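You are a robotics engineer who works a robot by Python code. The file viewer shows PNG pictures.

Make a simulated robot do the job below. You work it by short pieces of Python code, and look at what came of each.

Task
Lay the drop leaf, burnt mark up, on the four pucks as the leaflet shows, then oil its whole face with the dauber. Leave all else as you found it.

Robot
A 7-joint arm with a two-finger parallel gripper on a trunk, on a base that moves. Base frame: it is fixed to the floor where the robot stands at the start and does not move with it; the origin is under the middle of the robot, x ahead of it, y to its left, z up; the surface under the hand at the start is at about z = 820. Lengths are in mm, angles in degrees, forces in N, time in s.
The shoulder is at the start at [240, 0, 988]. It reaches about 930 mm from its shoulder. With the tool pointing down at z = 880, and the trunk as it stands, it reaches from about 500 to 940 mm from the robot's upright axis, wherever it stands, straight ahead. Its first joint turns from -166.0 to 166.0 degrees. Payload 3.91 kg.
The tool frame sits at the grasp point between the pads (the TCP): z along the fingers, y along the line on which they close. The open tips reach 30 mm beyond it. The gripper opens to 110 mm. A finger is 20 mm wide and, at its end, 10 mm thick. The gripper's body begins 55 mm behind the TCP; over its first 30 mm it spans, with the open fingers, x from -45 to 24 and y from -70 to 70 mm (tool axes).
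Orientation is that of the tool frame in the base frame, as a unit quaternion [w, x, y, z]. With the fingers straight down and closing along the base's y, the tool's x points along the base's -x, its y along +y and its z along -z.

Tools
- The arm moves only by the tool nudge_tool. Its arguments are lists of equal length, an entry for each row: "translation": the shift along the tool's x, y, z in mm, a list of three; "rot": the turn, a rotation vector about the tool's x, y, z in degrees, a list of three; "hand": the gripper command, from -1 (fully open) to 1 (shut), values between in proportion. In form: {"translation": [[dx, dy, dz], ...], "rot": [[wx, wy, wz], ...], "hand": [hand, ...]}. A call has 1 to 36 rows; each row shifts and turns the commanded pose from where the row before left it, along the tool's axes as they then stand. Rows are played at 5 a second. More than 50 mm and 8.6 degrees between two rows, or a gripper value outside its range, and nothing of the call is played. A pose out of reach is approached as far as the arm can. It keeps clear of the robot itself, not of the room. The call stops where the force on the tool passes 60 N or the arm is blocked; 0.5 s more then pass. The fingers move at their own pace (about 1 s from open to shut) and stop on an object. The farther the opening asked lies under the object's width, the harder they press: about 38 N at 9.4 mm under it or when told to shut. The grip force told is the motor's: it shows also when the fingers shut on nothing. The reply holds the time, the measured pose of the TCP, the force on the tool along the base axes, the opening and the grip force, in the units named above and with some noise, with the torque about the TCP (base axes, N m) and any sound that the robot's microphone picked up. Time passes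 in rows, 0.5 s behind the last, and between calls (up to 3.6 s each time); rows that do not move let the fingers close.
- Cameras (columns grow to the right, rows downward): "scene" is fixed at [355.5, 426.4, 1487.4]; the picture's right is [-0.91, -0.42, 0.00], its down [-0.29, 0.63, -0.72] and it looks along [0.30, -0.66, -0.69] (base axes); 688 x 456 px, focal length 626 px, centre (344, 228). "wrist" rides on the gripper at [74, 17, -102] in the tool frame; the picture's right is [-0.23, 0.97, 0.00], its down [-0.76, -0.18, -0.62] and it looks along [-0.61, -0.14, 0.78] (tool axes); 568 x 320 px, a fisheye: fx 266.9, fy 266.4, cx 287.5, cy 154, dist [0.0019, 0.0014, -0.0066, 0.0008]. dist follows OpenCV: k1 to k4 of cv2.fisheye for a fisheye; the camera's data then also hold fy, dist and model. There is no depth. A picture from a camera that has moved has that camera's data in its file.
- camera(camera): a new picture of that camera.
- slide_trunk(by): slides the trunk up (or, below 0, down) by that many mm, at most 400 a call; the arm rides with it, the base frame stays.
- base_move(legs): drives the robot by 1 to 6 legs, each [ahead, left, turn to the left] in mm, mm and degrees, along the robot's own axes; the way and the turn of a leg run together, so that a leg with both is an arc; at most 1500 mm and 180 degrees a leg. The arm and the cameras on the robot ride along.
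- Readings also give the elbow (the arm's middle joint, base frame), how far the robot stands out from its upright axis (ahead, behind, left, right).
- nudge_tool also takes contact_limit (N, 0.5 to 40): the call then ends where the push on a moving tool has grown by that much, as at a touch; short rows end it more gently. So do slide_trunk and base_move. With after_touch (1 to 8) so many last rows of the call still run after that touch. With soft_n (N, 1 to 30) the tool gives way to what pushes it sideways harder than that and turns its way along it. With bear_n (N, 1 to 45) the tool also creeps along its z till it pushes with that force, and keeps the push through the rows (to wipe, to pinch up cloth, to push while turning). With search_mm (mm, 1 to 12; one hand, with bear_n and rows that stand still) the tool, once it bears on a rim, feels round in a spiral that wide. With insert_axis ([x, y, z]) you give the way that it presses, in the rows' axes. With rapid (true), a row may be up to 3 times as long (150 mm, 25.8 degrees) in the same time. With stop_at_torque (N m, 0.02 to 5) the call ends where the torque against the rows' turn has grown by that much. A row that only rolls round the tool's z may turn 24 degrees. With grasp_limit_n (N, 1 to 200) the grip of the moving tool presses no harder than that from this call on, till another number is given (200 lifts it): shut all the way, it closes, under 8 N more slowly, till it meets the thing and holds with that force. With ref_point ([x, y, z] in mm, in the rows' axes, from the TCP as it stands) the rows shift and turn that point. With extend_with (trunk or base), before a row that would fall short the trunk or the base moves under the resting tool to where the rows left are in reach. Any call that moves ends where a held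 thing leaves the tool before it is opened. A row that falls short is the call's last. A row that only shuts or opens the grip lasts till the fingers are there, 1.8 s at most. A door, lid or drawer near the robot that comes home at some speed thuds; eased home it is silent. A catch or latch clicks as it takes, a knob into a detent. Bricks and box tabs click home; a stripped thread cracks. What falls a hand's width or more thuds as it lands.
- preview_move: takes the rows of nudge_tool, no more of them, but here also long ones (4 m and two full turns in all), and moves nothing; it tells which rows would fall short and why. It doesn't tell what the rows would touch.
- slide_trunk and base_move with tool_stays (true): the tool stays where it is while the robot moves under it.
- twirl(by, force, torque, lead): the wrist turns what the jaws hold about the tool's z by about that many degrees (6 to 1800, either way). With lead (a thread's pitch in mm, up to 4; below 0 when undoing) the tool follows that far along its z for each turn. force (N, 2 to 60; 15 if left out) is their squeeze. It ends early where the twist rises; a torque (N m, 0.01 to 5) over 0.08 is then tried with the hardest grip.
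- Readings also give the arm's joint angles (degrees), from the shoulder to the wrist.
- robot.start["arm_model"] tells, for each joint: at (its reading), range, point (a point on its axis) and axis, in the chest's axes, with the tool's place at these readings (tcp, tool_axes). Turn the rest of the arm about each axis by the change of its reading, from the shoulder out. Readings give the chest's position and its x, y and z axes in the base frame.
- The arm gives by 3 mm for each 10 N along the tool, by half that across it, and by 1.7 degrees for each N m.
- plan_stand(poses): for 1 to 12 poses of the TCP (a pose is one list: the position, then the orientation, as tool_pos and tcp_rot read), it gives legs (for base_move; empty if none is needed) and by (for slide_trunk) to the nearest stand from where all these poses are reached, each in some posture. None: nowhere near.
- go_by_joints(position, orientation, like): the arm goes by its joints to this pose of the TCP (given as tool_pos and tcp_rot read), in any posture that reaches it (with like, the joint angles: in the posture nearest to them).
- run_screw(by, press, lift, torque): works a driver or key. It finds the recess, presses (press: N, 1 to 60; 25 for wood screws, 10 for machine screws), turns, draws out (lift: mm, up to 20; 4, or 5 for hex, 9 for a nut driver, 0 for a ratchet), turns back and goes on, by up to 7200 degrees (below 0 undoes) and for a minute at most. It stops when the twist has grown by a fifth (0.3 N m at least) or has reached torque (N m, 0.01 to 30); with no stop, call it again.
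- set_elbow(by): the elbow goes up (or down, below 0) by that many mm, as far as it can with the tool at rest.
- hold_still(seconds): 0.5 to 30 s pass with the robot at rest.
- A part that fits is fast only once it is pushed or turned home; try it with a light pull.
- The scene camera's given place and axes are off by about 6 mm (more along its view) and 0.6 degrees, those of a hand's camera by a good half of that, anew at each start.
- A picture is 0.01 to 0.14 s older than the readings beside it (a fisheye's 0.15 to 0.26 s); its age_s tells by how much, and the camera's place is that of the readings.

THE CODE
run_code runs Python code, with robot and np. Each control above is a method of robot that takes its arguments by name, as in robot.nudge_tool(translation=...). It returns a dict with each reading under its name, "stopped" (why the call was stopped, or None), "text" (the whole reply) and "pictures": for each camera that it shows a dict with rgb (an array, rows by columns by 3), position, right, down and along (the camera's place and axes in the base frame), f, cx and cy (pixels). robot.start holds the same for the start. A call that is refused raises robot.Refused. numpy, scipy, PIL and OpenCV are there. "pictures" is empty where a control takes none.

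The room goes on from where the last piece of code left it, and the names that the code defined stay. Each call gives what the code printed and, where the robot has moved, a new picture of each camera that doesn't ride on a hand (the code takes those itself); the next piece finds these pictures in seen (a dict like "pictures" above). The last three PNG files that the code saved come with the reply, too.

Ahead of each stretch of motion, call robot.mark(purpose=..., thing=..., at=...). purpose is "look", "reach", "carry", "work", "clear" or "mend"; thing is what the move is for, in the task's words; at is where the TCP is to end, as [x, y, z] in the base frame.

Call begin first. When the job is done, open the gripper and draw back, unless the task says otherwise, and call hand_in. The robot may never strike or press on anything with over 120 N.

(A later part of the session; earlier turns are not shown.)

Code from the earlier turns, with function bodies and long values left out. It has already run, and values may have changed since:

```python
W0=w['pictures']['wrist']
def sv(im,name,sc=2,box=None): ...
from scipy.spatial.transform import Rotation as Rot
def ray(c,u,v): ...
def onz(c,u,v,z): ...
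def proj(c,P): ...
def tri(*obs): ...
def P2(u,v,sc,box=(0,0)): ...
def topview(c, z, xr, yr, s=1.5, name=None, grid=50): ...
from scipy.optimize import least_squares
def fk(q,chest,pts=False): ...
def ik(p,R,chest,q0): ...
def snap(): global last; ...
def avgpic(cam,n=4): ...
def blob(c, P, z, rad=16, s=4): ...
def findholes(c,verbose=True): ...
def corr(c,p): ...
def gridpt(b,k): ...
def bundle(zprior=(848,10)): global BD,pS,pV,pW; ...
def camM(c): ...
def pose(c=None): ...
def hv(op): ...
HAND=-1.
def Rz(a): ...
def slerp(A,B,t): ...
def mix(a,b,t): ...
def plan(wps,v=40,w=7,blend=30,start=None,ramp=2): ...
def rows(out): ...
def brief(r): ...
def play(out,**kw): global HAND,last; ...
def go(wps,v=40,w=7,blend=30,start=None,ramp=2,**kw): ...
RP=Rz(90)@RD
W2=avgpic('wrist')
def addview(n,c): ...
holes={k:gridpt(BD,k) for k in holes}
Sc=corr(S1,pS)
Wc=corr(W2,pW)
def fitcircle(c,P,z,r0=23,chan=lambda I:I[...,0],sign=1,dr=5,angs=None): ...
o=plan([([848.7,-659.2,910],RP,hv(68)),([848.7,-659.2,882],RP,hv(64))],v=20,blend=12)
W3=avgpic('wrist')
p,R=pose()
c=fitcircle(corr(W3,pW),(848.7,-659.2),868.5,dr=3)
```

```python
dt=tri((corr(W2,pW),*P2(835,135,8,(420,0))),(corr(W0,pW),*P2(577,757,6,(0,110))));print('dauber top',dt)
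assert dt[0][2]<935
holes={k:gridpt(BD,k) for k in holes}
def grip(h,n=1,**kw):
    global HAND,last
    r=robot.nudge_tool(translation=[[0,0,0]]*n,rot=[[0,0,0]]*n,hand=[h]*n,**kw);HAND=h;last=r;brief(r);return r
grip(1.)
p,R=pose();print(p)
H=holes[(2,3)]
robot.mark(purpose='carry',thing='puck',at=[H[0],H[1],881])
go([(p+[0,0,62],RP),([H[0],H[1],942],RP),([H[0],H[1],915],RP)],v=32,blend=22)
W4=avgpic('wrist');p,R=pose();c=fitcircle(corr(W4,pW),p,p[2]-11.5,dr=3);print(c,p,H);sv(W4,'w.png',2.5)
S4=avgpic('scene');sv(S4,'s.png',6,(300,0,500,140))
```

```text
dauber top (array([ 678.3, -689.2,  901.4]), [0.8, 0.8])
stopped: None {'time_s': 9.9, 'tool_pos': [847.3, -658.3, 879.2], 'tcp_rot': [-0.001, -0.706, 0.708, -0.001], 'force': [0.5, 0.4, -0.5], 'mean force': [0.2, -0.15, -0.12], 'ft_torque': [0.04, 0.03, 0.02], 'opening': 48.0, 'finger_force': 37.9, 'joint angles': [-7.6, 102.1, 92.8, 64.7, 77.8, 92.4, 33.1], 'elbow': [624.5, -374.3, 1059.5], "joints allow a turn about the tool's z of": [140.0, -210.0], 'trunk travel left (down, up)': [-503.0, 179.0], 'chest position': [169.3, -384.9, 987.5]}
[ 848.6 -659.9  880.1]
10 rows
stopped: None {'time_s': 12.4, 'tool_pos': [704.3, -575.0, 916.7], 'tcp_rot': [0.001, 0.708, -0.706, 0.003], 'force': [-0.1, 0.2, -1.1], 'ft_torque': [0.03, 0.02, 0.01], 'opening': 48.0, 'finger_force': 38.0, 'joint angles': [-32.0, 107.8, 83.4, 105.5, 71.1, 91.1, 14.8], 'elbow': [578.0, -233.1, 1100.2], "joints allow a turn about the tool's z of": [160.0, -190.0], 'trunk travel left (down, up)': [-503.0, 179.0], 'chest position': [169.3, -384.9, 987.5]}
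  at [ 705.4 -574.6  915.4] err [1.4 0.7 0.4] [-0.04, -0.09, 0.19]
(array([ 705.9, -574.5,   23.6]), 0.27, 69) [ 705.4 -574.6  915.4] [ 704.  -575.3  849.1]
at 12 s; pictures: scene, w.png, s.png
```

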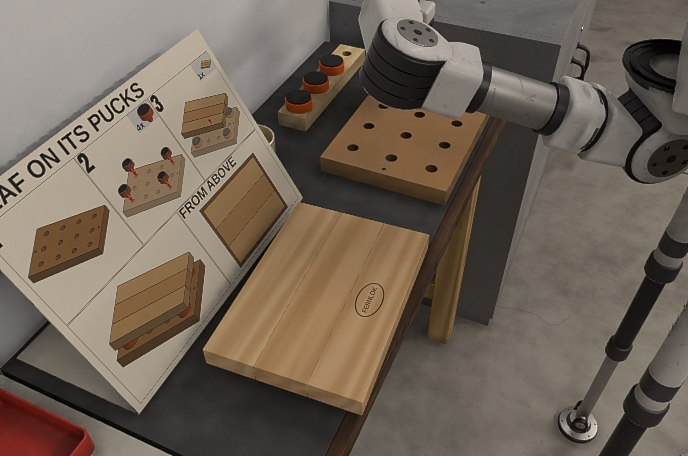

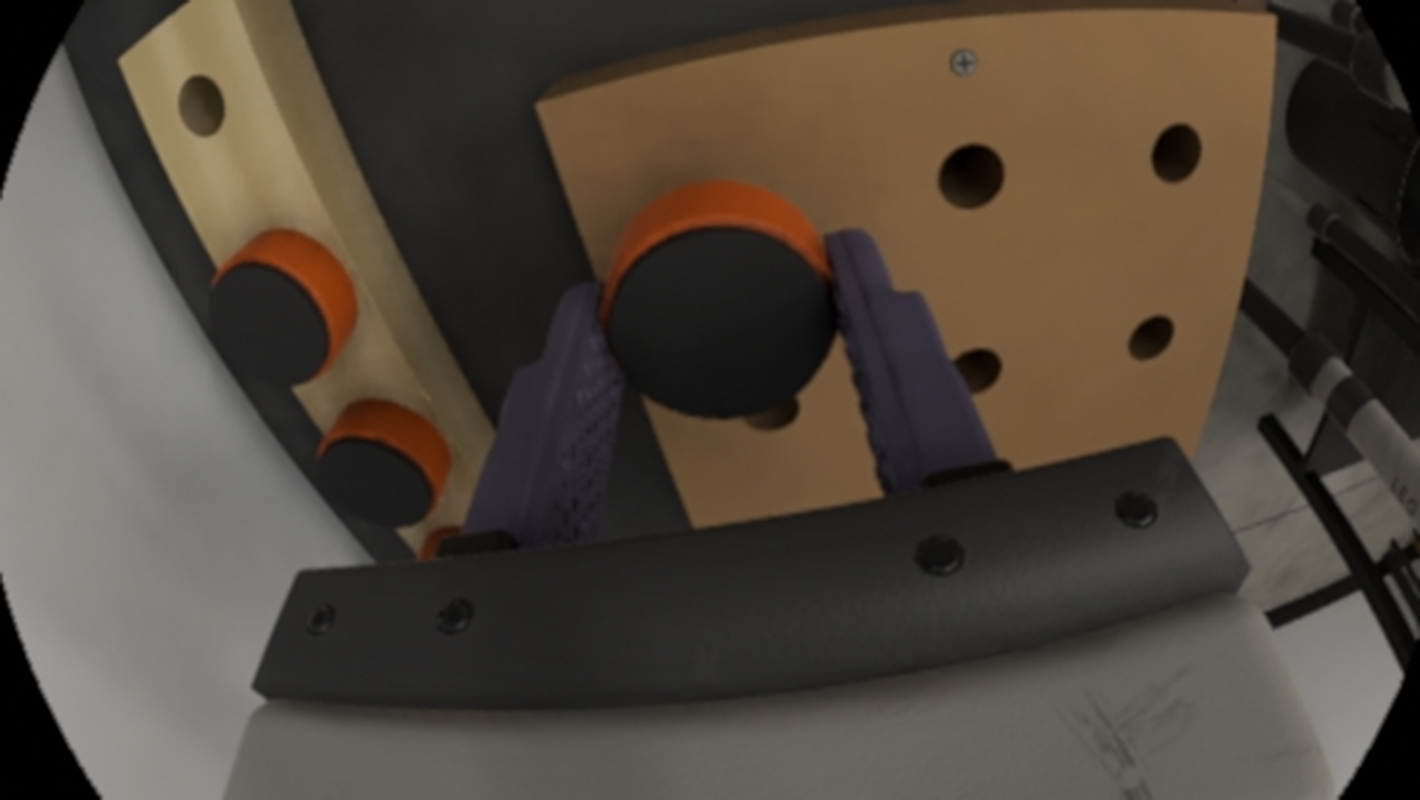

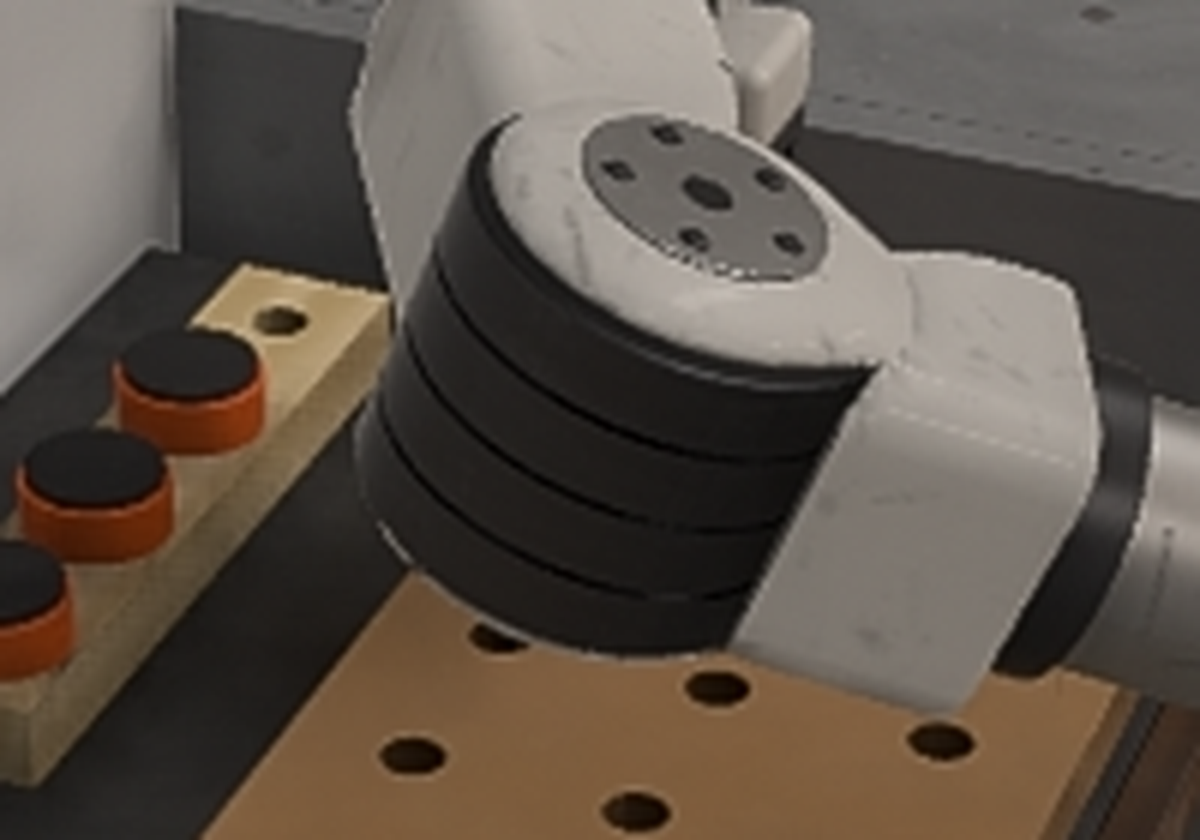

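```python
def puck3d(c,P,z,r=23.0):
    x,e,n=fitcircle(c,P,z,dr=3)
    o=np.array(c['position']);Q=np.r_[x[:2],z];return o+(Q-o)*r/x[2]
def localboard(c):
    o=findholes(c,False)
    f=lambda x:np.r_[np.concatenate([(proj(c,gridpt(np.r_[x,70],k))[0]-uv)/.2 for k,uv in o.items()]),(x[:3]-BD[:3])/1.,(x[3]-BD[3])/.15]
    r=least_squares(f,BD[:4]);print('local',list(o),r.x,round(2*r.cost,1));return np.r_[r.x,70]
c=corr(W4,pW);b=localboard(c);print(gridpt(b,(2,3)),puck3d(c,p,p[2]-11.5),puck3d(c,p,p[2]-11.5,23.3),p)
print(puck3d(corr(W3,pW),(848.6,-660),868),puck3d(corr(W2,pW),(848.6,-660),868),puck3d(c,(848,-587),868),puck3d(c,(848,-515),868))
addview('W4',W4);bundle()
```

```text
local [(0, 2), (0, 3), (1, 3)] [ 634.1 -469.4  848.7    0.1] 1.8
[ 704.4 -574.3  848.7] [ 705.4 -576.5  907. ] [ 705.6 -575.6  905.5] [ 705.4 -574.6  915.4]
[ 848.3 -661.7  869.7] [ 849.1 -658.5  866.8] [ 847.8 -587.1  866.6] [ 846.4 -516.3  867.4]
W4 [(0, 2), (0, 3), (1, 3)]
cost 35.7554898821189 72 
S [ 1.95 -2.35  1.88 -0.33  0.01  0.54] 
W [-0.92 -0.45 -0.14 -0.19  0.45  0.15] [0.58 1.34 1.58 0.09 0.07 0.08] 
B [ 633.42 -470.12  848.91    0.1    70.01] [0.42 0.39 2.02 0.1  0.11] 
 [[ 0.21  0.12  0.14 -0.01  0.04 -0.01]
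 [-0.21 -0.5   0.26  0.03 -0.02 -0.07]
 [ 0.04  0.32 -0.44 -0.04  0.02  0.11]
 [-0.2   0.27  0.4  -0.   -0.05 -0.  ]
 [ 0.12 -0.24 -0.35  0.02  0.03 -0.01]]
at 12 s; pictures: none, as the robot has not moved
```

```python
p,R=pose();d=np.array([-1.1,1.2,0])
r=go([(p+d+[0,0,-5],R),(p+d+[0,0,-39],R)],v=5,blend=2,ramp=0,contact_limit=8)
W5=avgpic('wrist');sv(W5,'w.png',2.5);p,R=pose();print(puck3d(corr(W5,pW),p,p[2]-11))
```

```text
8 rows
stopped: stopped in row 8: the force on the tool changed by as much as was asked; the commanded pose now lies on the row's line, as far along as the tool got {'time_s': 14.7, 'tool_pos': [704.0, -573.1, 882.6], 'tcp_rot': [0.001, 0.708, -0.706, 0.003], 'force': [-0.5, 0.1, 0.8], 'ft_torque': [0.04, -0.02, -0.02], 'opening': 48.0, 'finger_force': 38.5, 'joint angles': [-32.2, 105.6, 86.5, 107.7, 74.1, 88.4, 13.8], 'elbow': [578.6, -232.1, 1086.8], "joints allow a turn about the tool's z of": [160.0, -190.0], 'trunk travel left (down, up)': [-503.0, 179.0], 'chest position': [169.3, -384.9, 987.4], 'stopped in row 8': "the force on the tool changed by as much as was asked; the commanded pose now lies on the row's line, as far along as the tool got"}
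  at [ 702.6 -573.4  881.3] err [-1.7  0.   4.9] [-0.05, -0.04, 0.04]
[ 702.1 -575.5  872.8]
at 15 s; pictures: scene, w.png
```

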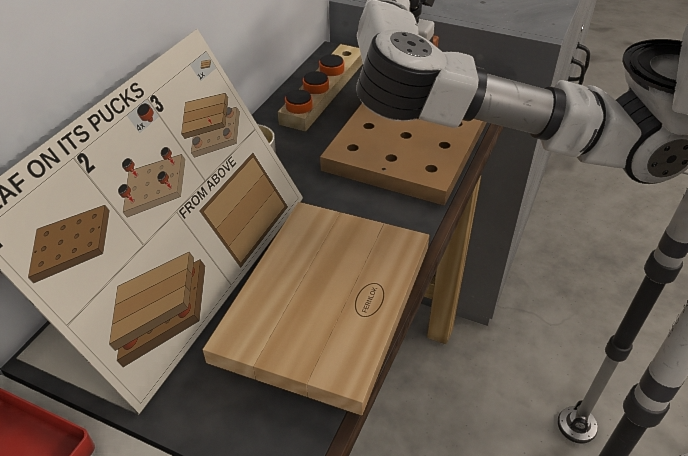

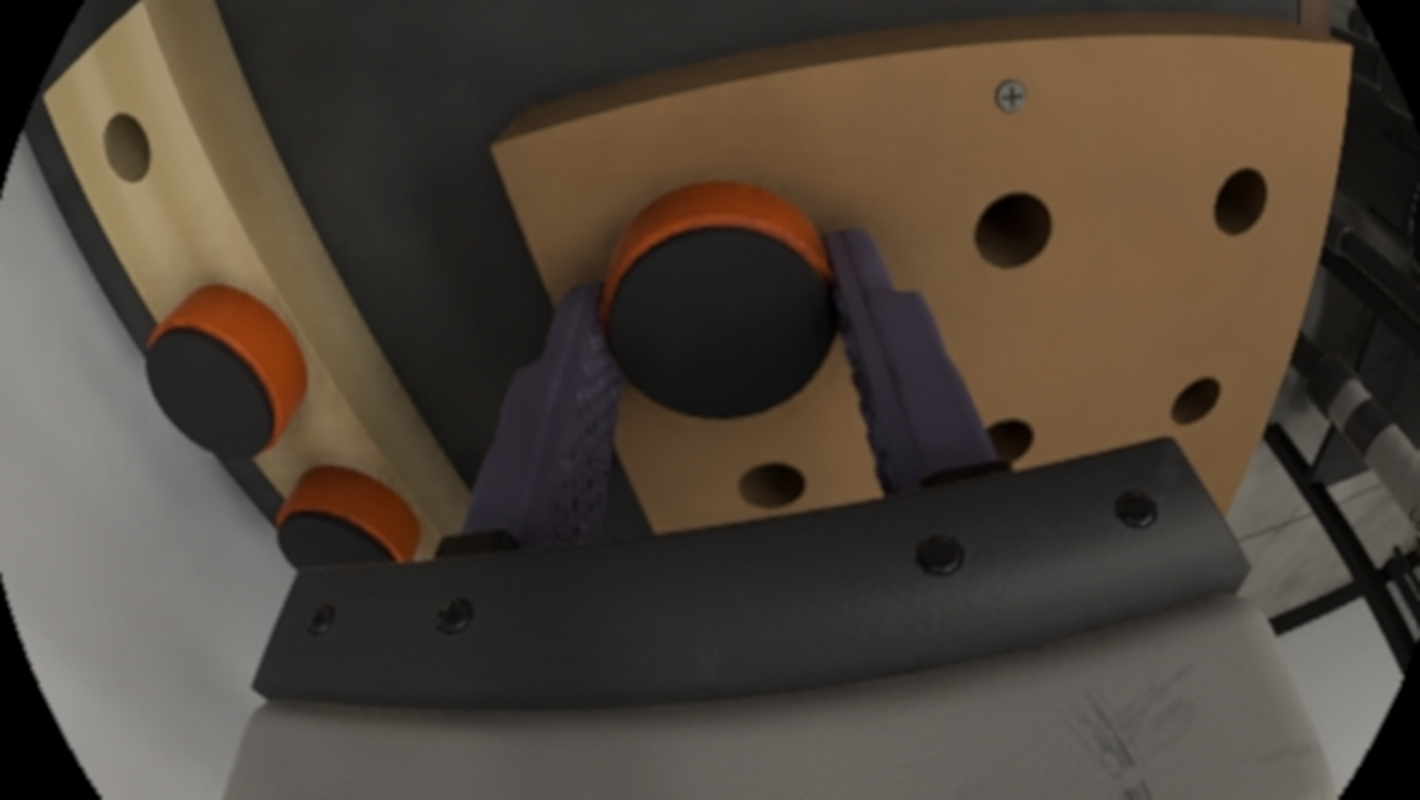

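```python
def est():
    p,R=pose();q=last['tcp_rot'];R2=Rot.from_quat([q[1],q[2],q[3],q[0]]).as_matrix()
    return (p+np.array(last['tool_pos']))/2,slerp(R,R2,.5)
def snap():
    return robot.camera(camera='scene')['pictures']['scene'],robot.camera(camera='wrist')['pictures']['wrist']
def topuck(P):
    p,R=est()
    robot.mark(purpose='clear',thing='puck',at=(p+[0,0,45]).tolist())
    grip(hv(66))
    robot.mark(purpose='reach',thing='puck',at=[P[0],P[1],881])
    r=go([(p+[0,0,48],RP),([P[0],P[1],930],RP),([P[0],P[1],881],RP)],v=32,blend=22,start=(p,R))
    W=avgpic('wrist');p,R=pose();q=puck3d(corr(W,pW),P,868,23.2);print('puck',q,'tcp',p,'off',q-p);sv(W,'w0.png',2);return r,q-p
def tohole(k):
    r=grip(1.);assert 45<r['opening']<51
    p,R=est();H=gridpt(BD,k)
    robot.mark(purpose='carry',thing='puck',at=[H[0],H[1],882])
    go([(p+[0,0,66],RP),([H[0],H[1],947],RP),([H[0],H[1],915],RP)],v=36,blend=22,start=(p,R))
    W=avgpic('wrist');c=corr(W,pW);p,R=pose();b=localboard(c);q=puck3d(c,p,p[2]-11.5,23.2);d=gridpt(b,k)-q
    print('puck',q,'hole',gridpt(b,k),'d',d,'tcp',p);sv(W,'w.png',2.5);return W,d
r,off=topuck((847.8,-587.5))
if r['stopped'] is None and np.abs(off[:2]).max()<2.5:
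    W6,d=tohole((0,3))
```

```text
stopped: None {'time_s': 15.5, 'tool_pos': [703.3, -572.1, 882.4], 'tcp_rot': [0.001, 0.708, -0.706, 0.002], 'force': [0.4, -0.8, 0.3], 'mean force': [-0.46, 0.18, -0.01], 'ft_torque': [0.01, 0.0, -0.01], 'opening': 66.1, 'finger_force': 0.1, 'joint angles': [-32.2, 105.6, 86.5, 107.5, 74.1, 88.4, 13.9], 'elbow': [578.6, -232.1, 1086.8], "joints allow a turn about the tool's z of": [160.0, -190.0], 'trunk travel left (down, up)': [-503.0, 179.0], 'chest position': [169.3, -384.9, 987.5]}
10 rows
stopped: None {'time_s': 18.0, 'tool_pos': [847.5, -588.4, 880.9], 'tcp_rot': [0.001, 0.707, -0.707, -0.001], 'force': [-0.1, -0.3, 0.0], 'ft_torque': [0.02, 0.01, -0.01], 'opening': 66.1, 'finger_force': 0.1, 'joint angles': [-18.0, 102.5, 91.6, 73.1, 77.5, 92.2, 34.6], 'elbow': [616.3, -312.1, 1066.0], "joints allow a turn about the tool's z of": [130.0, -210.0], 'trunk travel left (down, up)': [-503.0, 179.0], 'chest position': [169.4, -385.0, 987.5]}
  at [ 847.2 -588.2  880.8] err [-0.6 -0.7 -0.2] [0.16, 0.08, -0.08]
puck [ 846.5 -588.2  870.7] tcp [ 847.2 -588.2  880.8] off [ -0.6   0.1 -10.1]
stopped: None {'time_s': 19.2, 'tool_pos': [847.6, -588.5, 880.9], 'tcp_rot': [0.001, 0.708, -0.706, -0.001], 'force': [0.3, -0.8, -0.2], 'mean force': [-0.11, 0.07, -0.43], 'ft_torque': [0.0, 0.02, -0.01], 'opening': 48.0, 'finger_force': 37.8, 'joint angles': [-18.0, 102.4, 91.6, 73.1, 77.5, 92.2, 34.6], 'elbow': [616.3, -312.1, 1066.0], "joints allow a turn about the tool's z of": [130.0, -210.0], 'trunk travel left (down, up)': [-503.0, 179.0], 'chest position': [169.3, -384.9, 987.5]}
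13 rows
stopped: None {'time_s': 22.2, 'tool_pos': [561.7, -575.7, 916.0], 'tcp_rot': [0.001, 0.708, -0.706, -0.001], 'force': [-0.3, -0.4, 0.4], 'ft_torque': [-0.03, 0.0, 0.0], 'opening': 48.0, 'finger_force': 38.3, 'joint angles': [-36.0, 107.5, 74.9, 129.1, 66.8, 90.2, -5.7], 'elbow': [565.3, -215.1, 1105.5], "joints allow a turn about the tool's z of": [180.0, -170.0], 'trunk travel left (down, up)': [-503.0, 179.0], 'chest position': [169.4, -384.9, 987.6]}
  at [ 562.7 -575.4  914.4] err [-0.8 -0.2 -0.6] [0.15, 0.16, -0.02]
local [(1, 3), (2, 2)] [ 633.2 -469.7  847.7   -0. ] 3.7
puck [ 562.3 -575.7  904.8] hole [ 563.1 -574.7  847.7] d [  0.8   1.  -57.1] tcp [ 562.7 -575.4  914.4]
at 22 s; pictures: scene, w0.png, w.png
```

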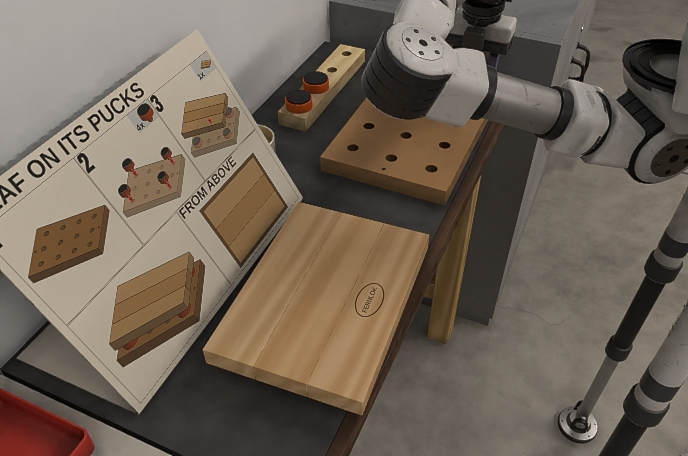

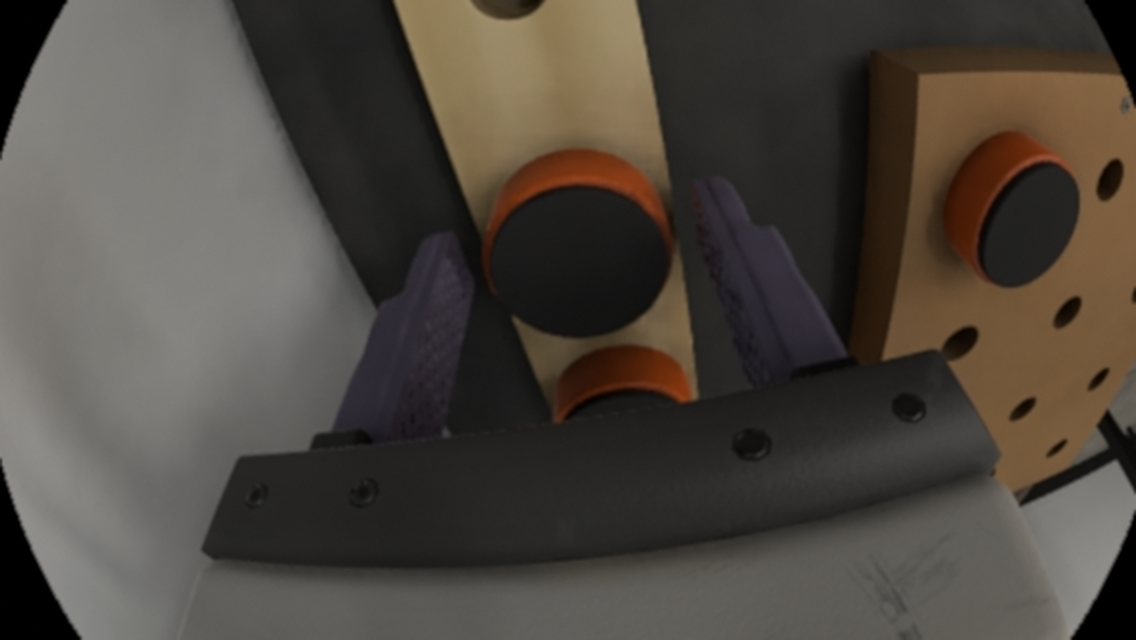

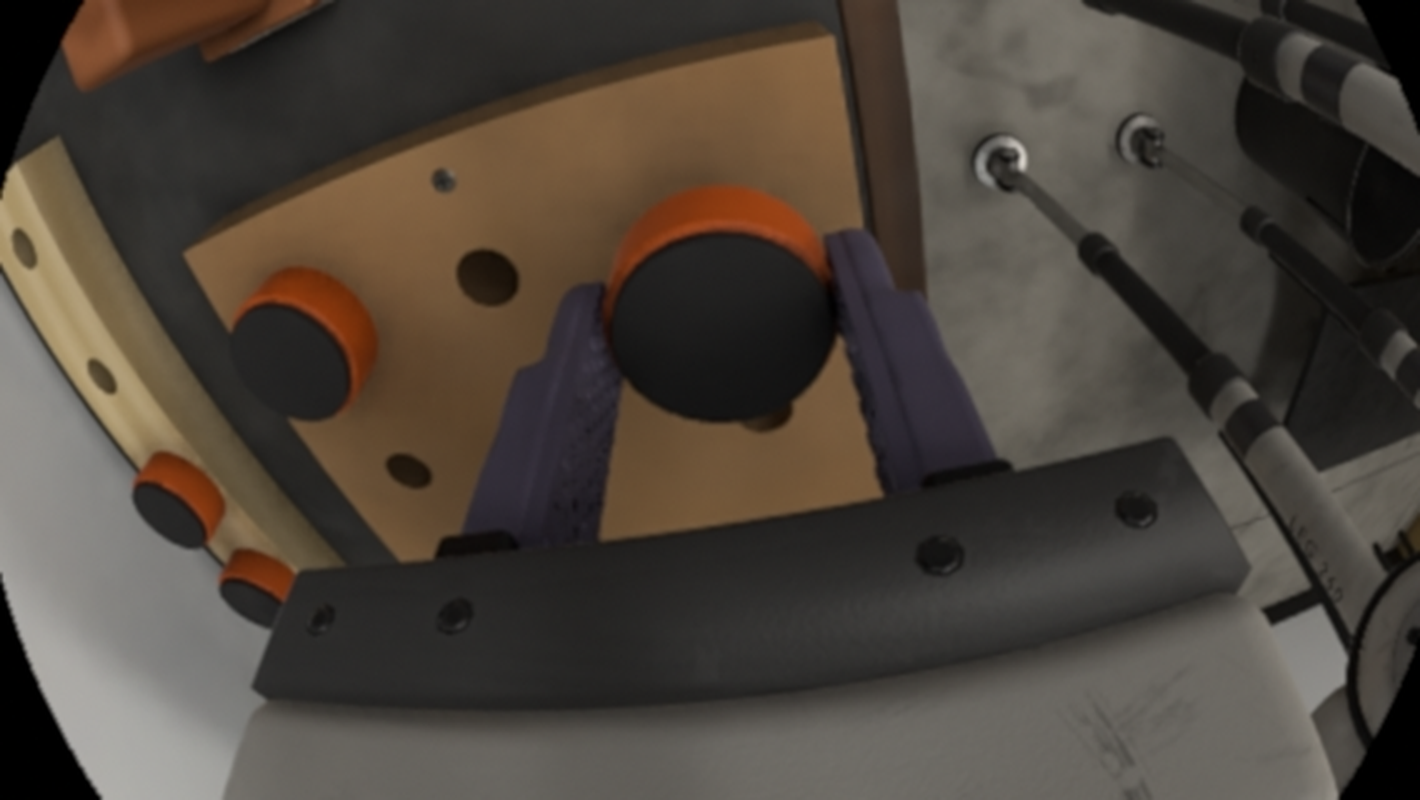

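```python
def seat(d):
    p,R=pose();d=np.array([d[0],d[1],0])
    r=go([(p+d+[0,0,-5],R),(p+d+[0,0,-39],R)],v=5,blend=2,ramp=0,contact_limit=8)
    p,R=est();print('seat z',p);return p[2]<884.5
if seat(d):
    r,off=topuck((847.,-515.5))
    if r['stopped'] is None and np.abs(off[:2]).max()<2.5:
        W7,d=tohole((2,0))
```

```text
8 rows
stopped: stopped in row 5: the force on the tool changed by as much as was asked; the commanded pose now lies on the row's line, as far along as the tool got {'time_s': 23.8, 'tool_pos': [563.7, -574.6, 900.4], 'tcp_rot': [0.003, 0.708, -0.706, -0.001], 'force': [-1.0, -1.2, -1.8], 'ft_torque': [-0.04, 0.04, -0.01], 'opening': 48.0, 'finger_force': 37.7, 'joint angles': [-36.1, 106.6, 76.9, 130.0, 68.8, 88.9, -5.8], 'elbow': [566.9, -212.8, 1097.1], "joints allow a turn about the tool's z of": [180.0, -170.0], 'trunk travel left (down, up)': [-503.0, 179.0], 'chest position': [169.4, -385.0, 987.6], 'stopped in row 5': "the force on the tool changed by as much as was asked; the commanded pose now lies on the row's line, as far along as the tool got"}
  at [ 563.  -574.   901.3] err [-0.6  0.4 25.9] [-0.15, 0.15, 0.07]
seat z [ 563.3 -574.3  900.9]
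at 24 s; pictures: scene
```

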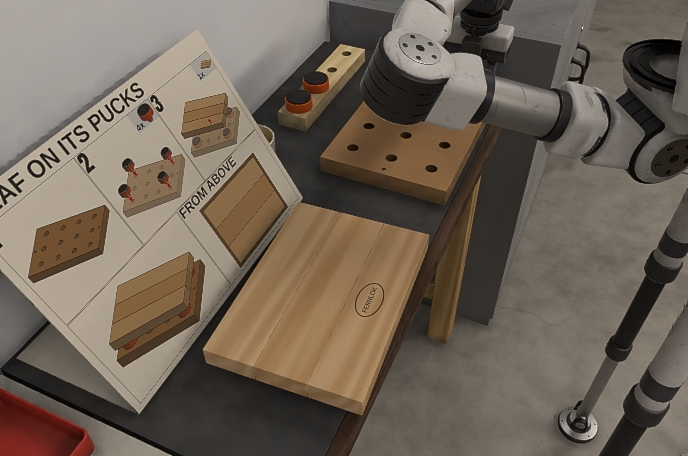

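```python
W=avgpic('wrist');W6b=W;c=corr(W,pW);p,R=pose();b=localboard(c)
for rr in (23,23.2,23.5): q=puck3d(c,p,p[2]-11.5,rr);print(rr,q,gridpt(b,(0,3))-q,q-p)
c5=corr(W5,pW);p5,_=pose(W5);b5=localboard(c5)
for rr in (23,23.2,23.5): q=puck3d(c5,p5,p5[2]-11.5,rr);print('first',rr,q,gridpt(b5,(2,3))-q,q-p5)
print('placed',puck3d(c,(703.5,-575),870,23.2))
sv(W,'w.png',2.5)
```

```text
local [(1, 3), (2, 2)] [ 632.7 -468.1  851.1   -0. ] 11.3
23 [ 562.4 -574.9  892.6] [  0.3   1.8 -41.5] [-0.6 -0.9 -8.7]
23.2 [ 562.5 -574.2  891.6] [  0.2   1.2 -40.5] [-0.5 -0.2 -9.7]
23.5 [ 562.7 -573.3  890.2] [ -0.    0.2 -39.1] [ -0.3   0.7 -11.1]
local [(0, 2), (0, 3), (1, 3), (2, 2)] [ 632.5 -468.7  849.3    0. ] 3.9
first 23 [ 702.2 -575.5  872.8] [  0.3   1.9 -23.4] [-0.5 -2.1 -8.5]
first 23.2 [ 702.3 -574.9  871.8] [  0.2   1.2 -22.5] [-0.3 -1.5 -9.5]
first 23.5 [ 702.5 -574.   870.4] [ -0.    0.3 -21. ] [ -0.1  -0.6 -10.9]
placed [ 700.6 -574.1  872.8]
at 24 s; pictures: w.png
```

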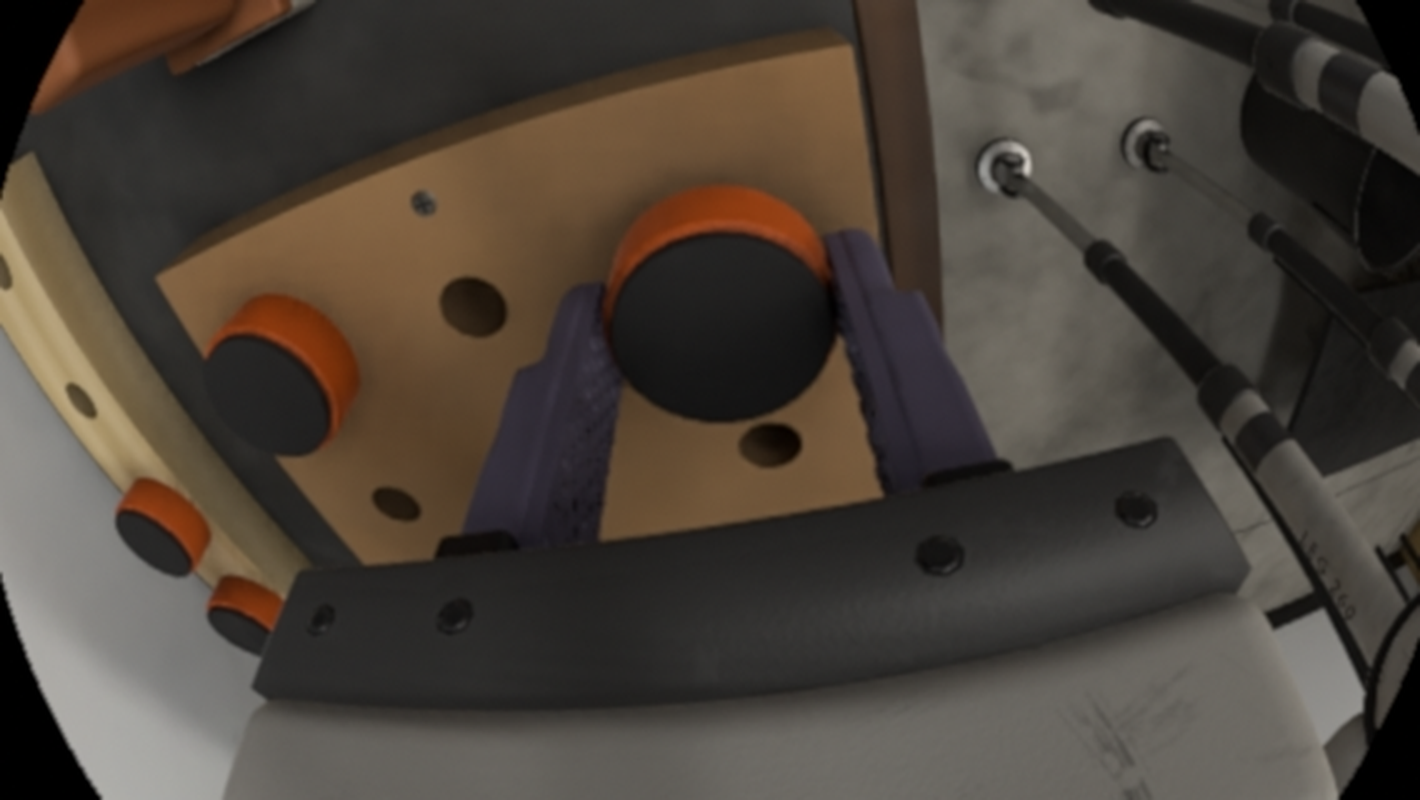

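```python
def findholes(c,verbose=False):
    out={}
    for k in holes:
        P=gridpt(BD,k);uv=proj(c,P)[0]
        if not(12<uv[0]<c['rgb'].shape[1]-12 and 12<uv[1]<c['rgb'].shape[0]-12): continue
        try: x,e,n=fitcircle(c,P,P[2],9.7,dr=3)
        except Exception: continue
        ok=n>=68 and e<.3 and 9.2<x[2]<10.3
        if verbose: print(k,np.round(x,2).tolist(),e,n,ok)
        if ok: out[k]=proj(c,np.r_[x[:2],P[2]])[0]
    return out
for cc,k,pp in ((c,(0,3),p),(c5,(2,3),p5)):
    findholes(cc,True);b=localboard(cc);q=puck3d(cc,pp,pp[2]-11.5,23.5);print(gridpt(b,k)-q)
```

```text
(0, 2) [562.7, -500.82, 9.95] 0.23 72 True
(0, 3) [568.19, -547.12, 30.94] 0.09 36 False
(1, 3) [634.24, -572.04, 10.01] 0.13 72 True
(2, 2) [705.41, -500.82, 9.85] 0.27 72 True
(2, 3) [724.89, -562.35, 23.89] 0.27 30 False
local [(0, 2), (1, 3), (2, 2)] [ 632.5 -468.5  851.7    0.1] 12.4
[ -0.1  -0.3 -38.5]
(0, 2) [562.14, -503.11, 9.69] 0.21 72 True
(0, 3) [561.92, -573.24, 9.8] 0.1 72 True
(1, 2) [632.51, -502.87, 9.91] 0.27 47 False
(1, 3) [632.33, -573.31, 9.87] 0.08 72 True
(2, 2) [702.9, -503.09, 9.79] 0.16 72 True
(2, 3) [705.18, -561.75, 26.36] 0.07 31 False
local [(0, 2), (0, 3), (1, 3), (2, 2)] [ 632.8 -468.8  849.7   -0. ] 5.3
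[  0.2   0.1 -20.7]
at 24 s; pictures: none, as the robot has not moved
```

```python
p,R=pose();d=np.array([-0.1,-1.0,0])
robot.mark(purpose='carry',thing='puck',at=[563.3,-575.2,882])
out=[(p,R,1.),(p+d,R,1.)]+[(p+d+[0,0,-z],R,1.) for z in (2,5,10,15,20,24)]
r=play(out,contact_limit=8);print(est()[0])
```

```text
7 rows
stopped: stopped in row 7: the force on the tool changed by as much as was asked; the commanded pose now lies on the row's line, as far along as the tool got {'time_s': 25.9, 'tool_pos': [564.8, -575.1, 883.7], 'tcp_rot': [0.001, 0.707, -0.707, -0.001], 'force': [-0.5, 0.0, 0.5], 'ft_torque': [-0.01, 0.02, 0.02], 'opening': 48.0, 'finger_force': 38.1, 'joint angles': [-35.8, 105.7, 79.4, 130.9, 71.1, 87.5, -6.3], 'elbow': [569.9, -213.3, 1090.7], "joints allow a turn about the tool's z of": [180.0, -170.0], 'trunk travel left (down, up)': [-503.0, 179.0], 'chest position': [169.3, -384.9, 987.5], 'stopped in row 7': "the force on the tool changed by as much as was asked; the commanded pose now lies on the row's line, as far along as the tool got"}
  at [ 562.5 -574.6  882.5] err [-0.4  0.3  5.2] [0.1, -0.21, -0.12]
[ 563.7 -574.9  883.1]
at 26 s; pictures: scene
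```

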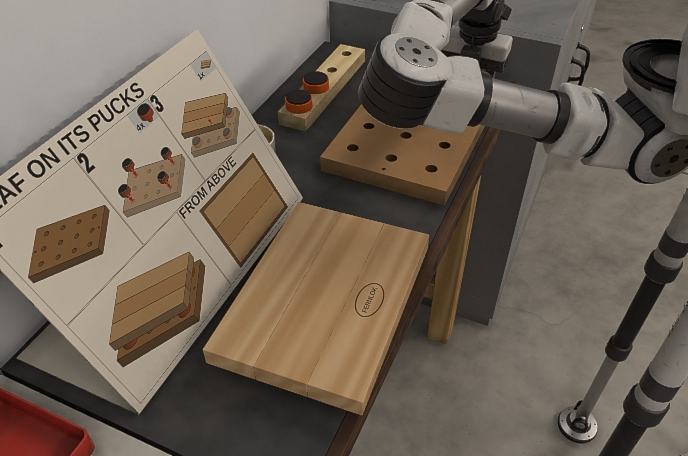

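```python
def localboard(c):
    o=findholes(c,False)
    f=lambda x:np.r_[np.concatenate([(proj(c,gridpt(np.r_[x,70],k))[0]-uv)/.2 for k,uv in o.items()]),(x[:3]-BD[:3])/2.,(x[3]-BD[3])/.2]
    r=least_squares(f,BD[:4]);print('local',list(o),r.x,round(2*r.cost,1));return np.r_[r.x,70]
def offs(W,k,rr=23.5):
    c=corr(W,pW);p,R=pose(W);b=localboard(c);q=puck3d(c,p,p[2]-11.5,rr);d=gridpt(b,k)-q;print('d',np.round(d,2).tolist(),'in hand',q-p);return d
W=avgpic('wrist');offs(W,(0,3));offs(W6b,(0,3));offs(W6,(0,3));offs(W5,(2,3));offs(W4,(2,3))
r,off=topuck((847.,-515.5))
if r['stopped'] is None and np.abs(off[:2]).max()<2.5:
    W7,d=tohole((2,0));d=offs(W7,(2,0))
```

```text
local [(0, 2), (1, 3), (2, 2)] [ 632.2 -469.2  850.8   -0. ] 2.4
d [-0.19, -0.19, -20.68] in hand [ -0.2   0.7 -11. ]
local [(0, 2), (1, 3), (2, 2)] [ 632.4 -468.5  851.8    0.1] 3.7
d [-0.18, -0.36, -38.39] in hand [ -0.3   0.7 -11.1]
local [(1, 3), (2, 2)] [ 633.7 -469.5  847.3   -0. ] 1.3
d [1.18, 0.24, -56.09] in hand [ -0.2   0.7 -11.1]
local [(0, 2), (0, 3), (1, 3), (2, 2)] [ 632.8 -468.8  849.7   -0.1] 2.8
d [0.19, 0.12, -20.73] in hand [ -0.1  -0.6 -10.9]
local [(0, 2), (0, 3), (1, 3)] [ 633.8 -469.5  848.7    0.1] 0.8
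d [-1.33, 0.79, -55.79] in hand [ -0.2  -0.6 -10.9]
stopped: None {'time_s': 26.7, 'tool_pos': [564.8, -575.1, 883.7], 'tcp_rot': [0.001, 0.708, -0.706, -0.001], 'force': [-0.2, 0.2, 0.1], 'mean force': [-0.13, -0.25, -0.39], 'ft_torque': [-0.02, -0.01, 0.0], 'opening': 66.0, 'finger_force': 0.1, 'joint angles': [-35.8, 105.7, 79.4, 130.9, 71.1, 87.5, -6.3], 'elbow': [569.9, -213.3, 1090.7], "joints allow a turn about the tool's z of": [180.0, -170.0], 'trunk travel left (down, up)': [-503.0, 179.0], 'chest position': [169.3, -384.9, 987.6]}
14 rows
stopped: None {'time_s': 30.0, 'tool_pos': [847.5, -515.5, 879.8], 'tcp_rot': [0.001, 0.708, -0.706, -0.001], 'force': [-0.5, -0.1, 0.6], 'ft_torque': [0.0, 0.03, 0.0], 'opening': 66.0, 'finger_force': 0.1, 'joint angles': [-27.6, 100.3, 87.8, 79.0, 80.2, 94.2, 37.8], 'elbow': [600.2, -253.3, 1052.9], "joints allow a turn about the tool's z of": [130.0, -220.0], 'trunk travel left (down, up)': [-503.0, 179.0], 'chest position': [169.3, -384.9, 987.7]}
  at [ 847.9 -514.9  879.6] err [ 0.9  0.6 -1.4] [0.19, 0.19, -0.01]
puck [ 847.6 -514.9  869.4] tcp [ 847.9 -514.9  879.6] off [ -0.3  -0.1 -10.2]
stopped: None {'time_s': 31.1, 'tool_pos': [847.2, -515.7, 879.5], 'tcp_rot': [0.001, 0.708, -0.707, 0.002], 'force': [-0.2, -0.3, -0.6], 'mean force': [0.0, 0.25, 0.12], 'ft_torque': [0.01, -0.01, -0.01], 'opening': 47.9, 'finger_force': 38.3, 'joint angles': [-27.8, 100.2, 87.7, 79.3, 80.2, 93.9, 37.7], 'elbow': [600.5, -252.5, 1053.0], "joints allow a turn about the tool's z of": [130.0, -220.0], 'trunk travel left (down, up)': [-503.0, 179.0], 'chest position': [169.3, -384.9, 987.6]}
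11 rows
stopped: None {'time_s': 33.8, 'tool_pos': [703.0, -363.2, 915.8], 'tcp_rot': [0.001, 0.708, -0.707, -0.002], 'force': [0.7, -0.8, -0.6], 'ft_torque': [0.0, 0.02, 0.0], 'opening': 47.9, 'finger_force': 38.1, 'joint angles': [-61.3, 100.8, 76.9, 113.6, 74.7, 97.7, 35.3], 'elbow': [467.1, -95.3, 1066.1], "joints allow a turn about the tool's z of": [140.0, -210.0], 'trunk travel left (down, up)': [-503.0, 179.0], 'chest position': [169.7, -386.7, 987.8]}
  at [ 702.5 -363.5  914.2] err [-0.7  1.5 -0.8] [0.24, 0.1, 0.14]
local [(0, 0), (1, 0)] [ 632.8 -469.   849.1    0.2] 0.6
puck [ 702.1 -364.4  905.6] hole [ 702.5 -363.8  849.1] d [  0.4   0.6 -56.5] tcp [ 702.5 -363.5  914.2]
local [(0, 0), (1, 0)] [ 632.8 -469.   849.1    0.2] 0.6
d [0.23, -0.35, -55.13] in hand [ -0.2   0.  -10. ]
at 34 s; pictures: scene, w0.png, w.png
```

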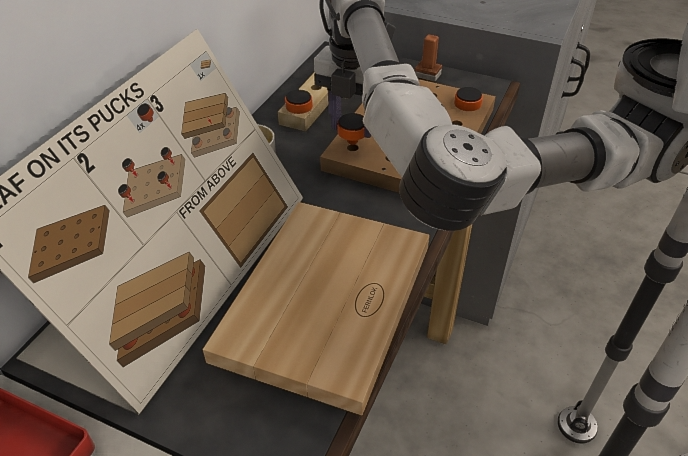

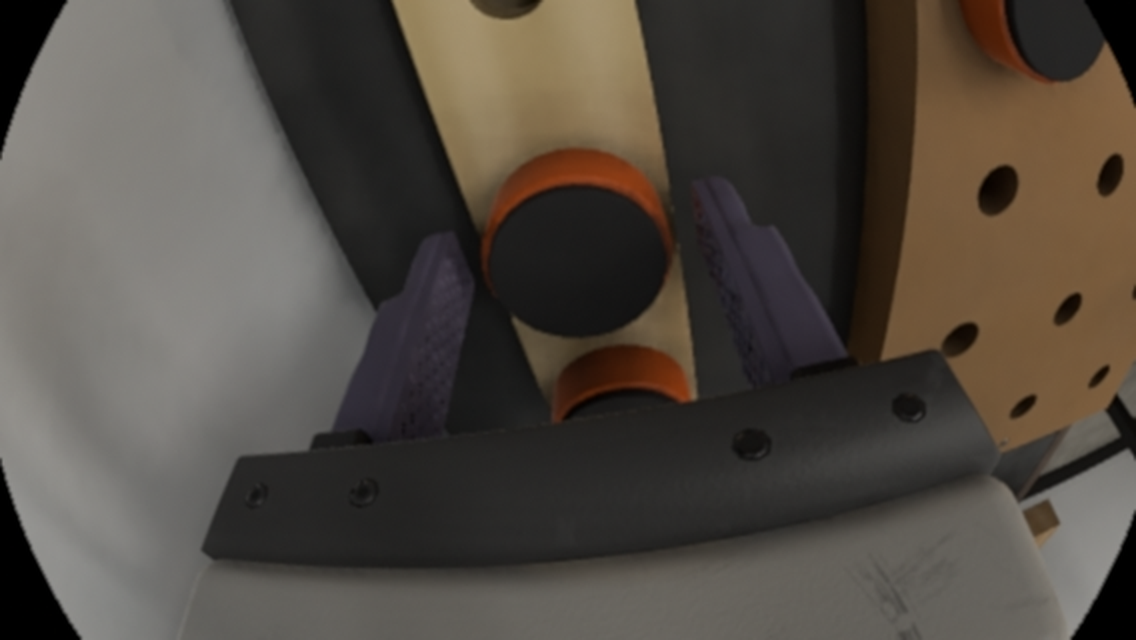

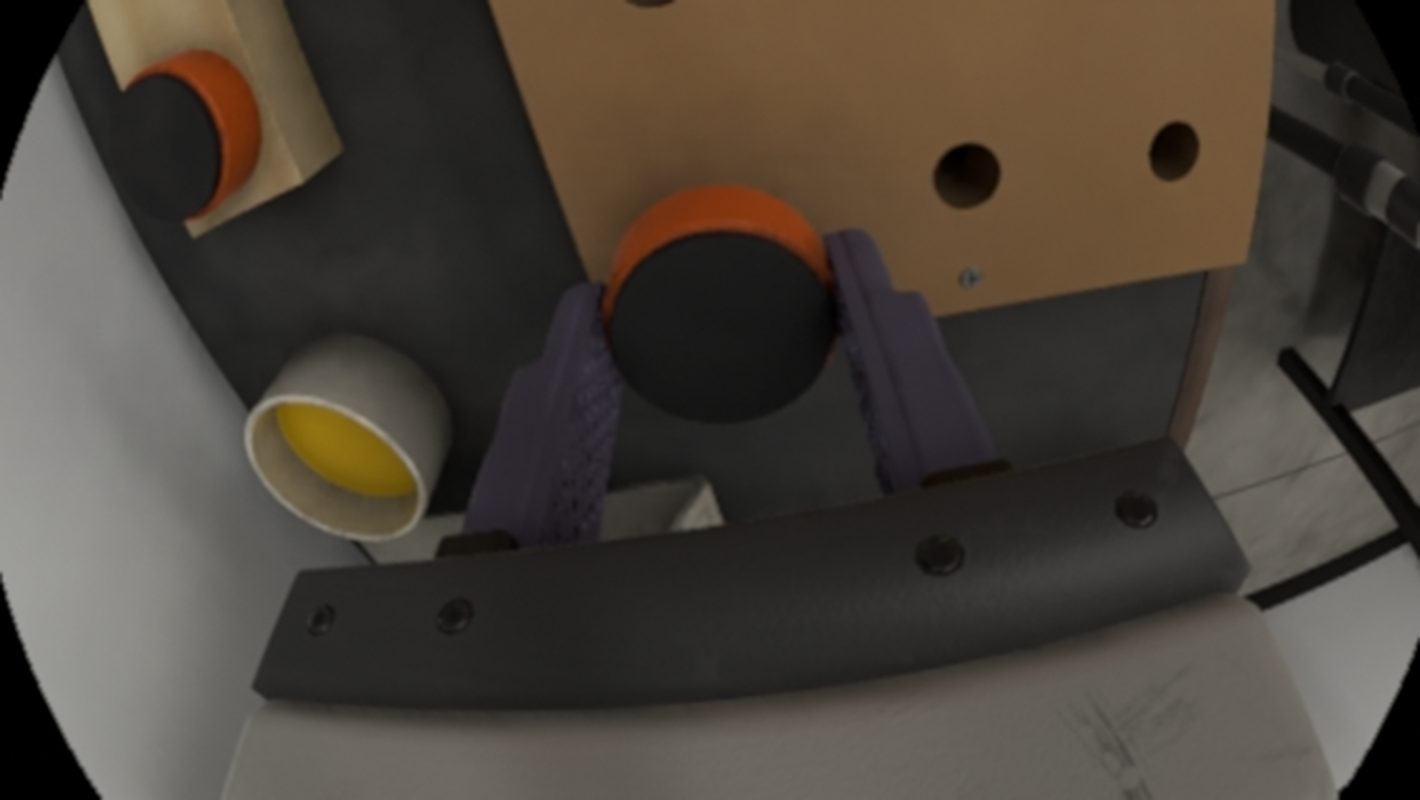

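```python
S7=avgpic('scene')
if seat(d+[0,-0.1,0]):
    W7b=avgpic('wrist');offs(W7b,(2,0))
    r,off=topuck((846.7,-443.7))
    W8a=avgpic('wrist')
    if r['stopped'] is None and np.abs(off[:2]).max()<2.5:
        W8,d=tohole((0,0));d=offs(W8,(0,0))
```

```text
8 rows
stopped: stopped in row 8: the force on the tool changed by as much as was asked; the commanded pose now lies on the row's line, as far along as the tool got {'time_s': 36.1, 'tool_pos': [703.3, -365.0, 882.7], 'tcp_rot': [0.001, 0.708, -0.707, -0.001], 'force': [-0.8, 0.4, 1.7], 'ft_torque': [-0.02, 0.04, -0.01], 'opening': 48.0, 'finger_force': 38.0, 'joint angles': [-61.4, 98.6, 80.3, 115.1, 77.9, 95.1, 34.7], 'elbow': [471.6, -90.8, 1050.0], "joints allow a turn about the tool's z of": [130.0, -210.0], 'trunk travel left (down, up)': [-504.0, 178.0], 'chest position': [169.7, -386.6, 987.8], 'stopped in row 8': "the force on the tool changed by as much as was asked; the commanded pose now lies on the row's line, as far along as the tool got"}
  at [ 703.  -365.9  881.9] err [ 0.2 -1.9  6.7] [-0.08, 0.04, -0.08]
seat z [ 703.1 -365.4  882.3]
local [(0, 0), (1, 0)] [ 632.5 -469.8  850.4    0.1] 0.8
d [-0.39, 0.95, -21.14] in hand [ -0.3   0.3 -10.4]
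stopped: None {'time_s': 36.9, 'tool_pos': [704.8, -365.1, 883.1], 'tcp_rot': [0.001, 0.708, -0.707, -0.001], 'force': [-0.5, 0.6, -1.0], 'mean force': [-0.38, -0.12, 0.02], 'ft_torque': [0.02, 0.02, 0.03], 'opening': 66.0, 'finger_force': 0.0, 'joint angles': [-61.3, 98.6, 80.3, 115.0, 78.0, 95.2, 34.9], 'elbow': [473.1, -91.9, 1048.0], "joints allow a turn about the tool's z of": [130.0, -210.0], 'trunk travel left (down, up)': [-504.0, 178.0], 'chest position': [169.7, -386.7, 987.8]}
10 rows
stopped: None {'time_s': 39.3, 'tool_pos': [849.0, -444.3, 880.4], 'tcp_rot': [0.002, -0.706, 0.708, 0.0], 'force': [-0.5, -0.3, 0.0], 'ft_torque': [0.03, 0.04, 0.0], 'opening': 66.0, 'finger_force': 0.1, 'joint angles': [-35.9, 99.5, 86.5, 82.1, 81.2, 94.8, 43.2], 'elbow': [578.2, -204.4, 1050.7], "joints allow a turn about the tool's z of": [130.0, -220.0], 'trunk travel left (down, up)': [-504.0, 178.0], 'chest position': [169.8, -386.6, 987.8]}
  at [ 849.2 -445.8  880.5] err [ 2.5 -2.1 -0.5] [0.24, -0.18, -0.24]
puck [ 846.7 -444.3  866.3] tcp [ 849.2 -445.8  880.5] off [ -2.5   1.5 -14.1]
at 39 s; pictures: scene, w0.png
```

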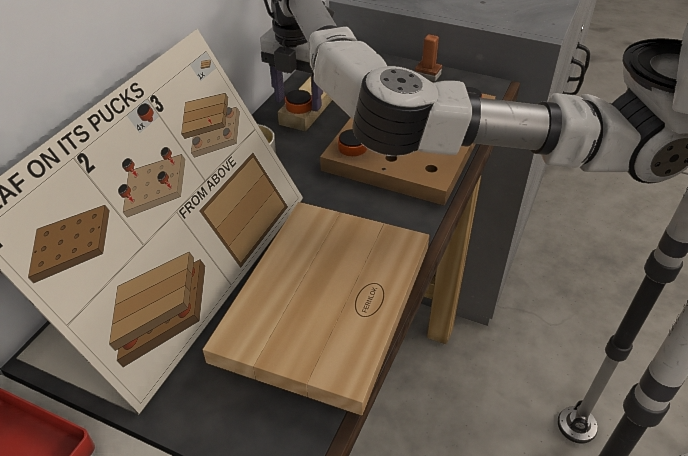

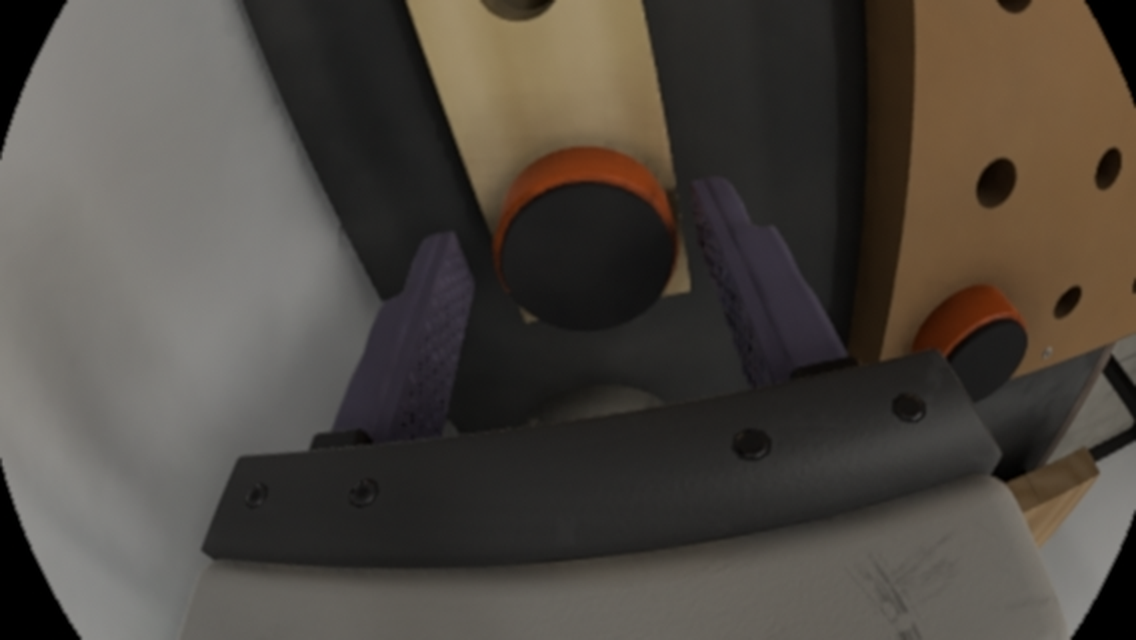

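```python
p,R=pose();robot.mark(purpose='reach',thing='puck',at=[846.8,-445,880])
play([(p,R,HAND),(p+[-2.3,0.5,-0.3],R,hv(58))])
W8,d=tohole((0,0));d=offs(W8,(0,0))
```

```text
1 rows
stopped: None {'time_s': 39.9, 'tool_pos': [844.1, -443.2, 881.0], 'tcp_rot': [0.002, -0.706, 0.708, 0.001], 'force': [-1.0, -0.1, 0.2], 'ft_torque': [-0.01, 0.03, 0.02], 'opening': 58.1, 'finger_force': 0.0, 'joint angles': [-36.4, 99.5, 86.4, 82.9, 81.1, 94.7, 42.8], 'elbow': [576.8, -205.0, 1050.9], "joints allow a turn about the tool's z of": [130.0, -220.0], 'trunk travel left (down, up)': [-504.0, 178.0], 'chest position': [169.8, -386.7, 987.8]}
  at [ 846.  -442.5  880.3] err [-0.9  2.9  0.1] [0.04, -0.0, -0.0]
stopped: None {'time_s': 41.1, 'tool_pos': [844.1, -443.3, 881.2], 'tcp_rot': [0.002, -0.706, 0.708, 0.001], 'force': [-0.5, 0.6, -0.4], 'mean force': [0.14, 0.11, 0.14], 'ft_torque': [0.0, -0.03, 0.04], 'opening': 48.2, 'finger_force': 38.2, 'joint angles': [-36.4, 99.5, 86.4, 82.9, 81.1, 94.8, 42.9], 'elbow': [576.0, -206.0, 1051.6], "joints allow a turn about the tool's z of": [130.0, -220.0], 'trunk travel left (down, up)': [-504.0, 178.0], 'chest position': [169.7, -386.6, 987.8]}
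13 rows
stopped: None {'time_s': 44.2, 'tool_pos': [564.2, -363.8, 916.1], 'tcp_rot': [0.0, -0.706, 0.708, -0.001], 'force': [0.0, -0.8, 0.5], 'ft_torque': [0.02, 0.0, -0.01], 'opening': 48.2, 'finger_force': 38.1, 'joint angles': [-77.0, 102.7, 69.0, 138.4, 65.9, 93.8, 25.4], 'elbow': [382.5, -54.8, 1084.2], "joints allow a turn about the tool's z of": [150.0, -60.0], 'trunk travel left (down, up)': [-504.0, 178.0], 'chest position': [169.7, -386.6, 987.9]}
  at [ 563.2 -365.7  913.5] err [-0.  -0.4 -1.5] [0.14, -0.06, -0.32]
local [(1, 0), (1, 1), (2, 1)] [ 632.4 -469.7  848.9   -0. ] 1.4
puck [ 562.8 -366.2  903.7] hole [ 562.5 -364.7  848.9] d [ -0.4   1.5 -54.8] tcp [ 563.2 -365.7  913.5]
local [(1, 0), (1, 1), (2, 1)] [ 632.4 -469.7  848.9   -0. ] 1.4
d [-0.6, 0.55, -53.4] in hand [ -0.2   0.4 -11.2]
at 44 s; pictures: scene, w.png
```

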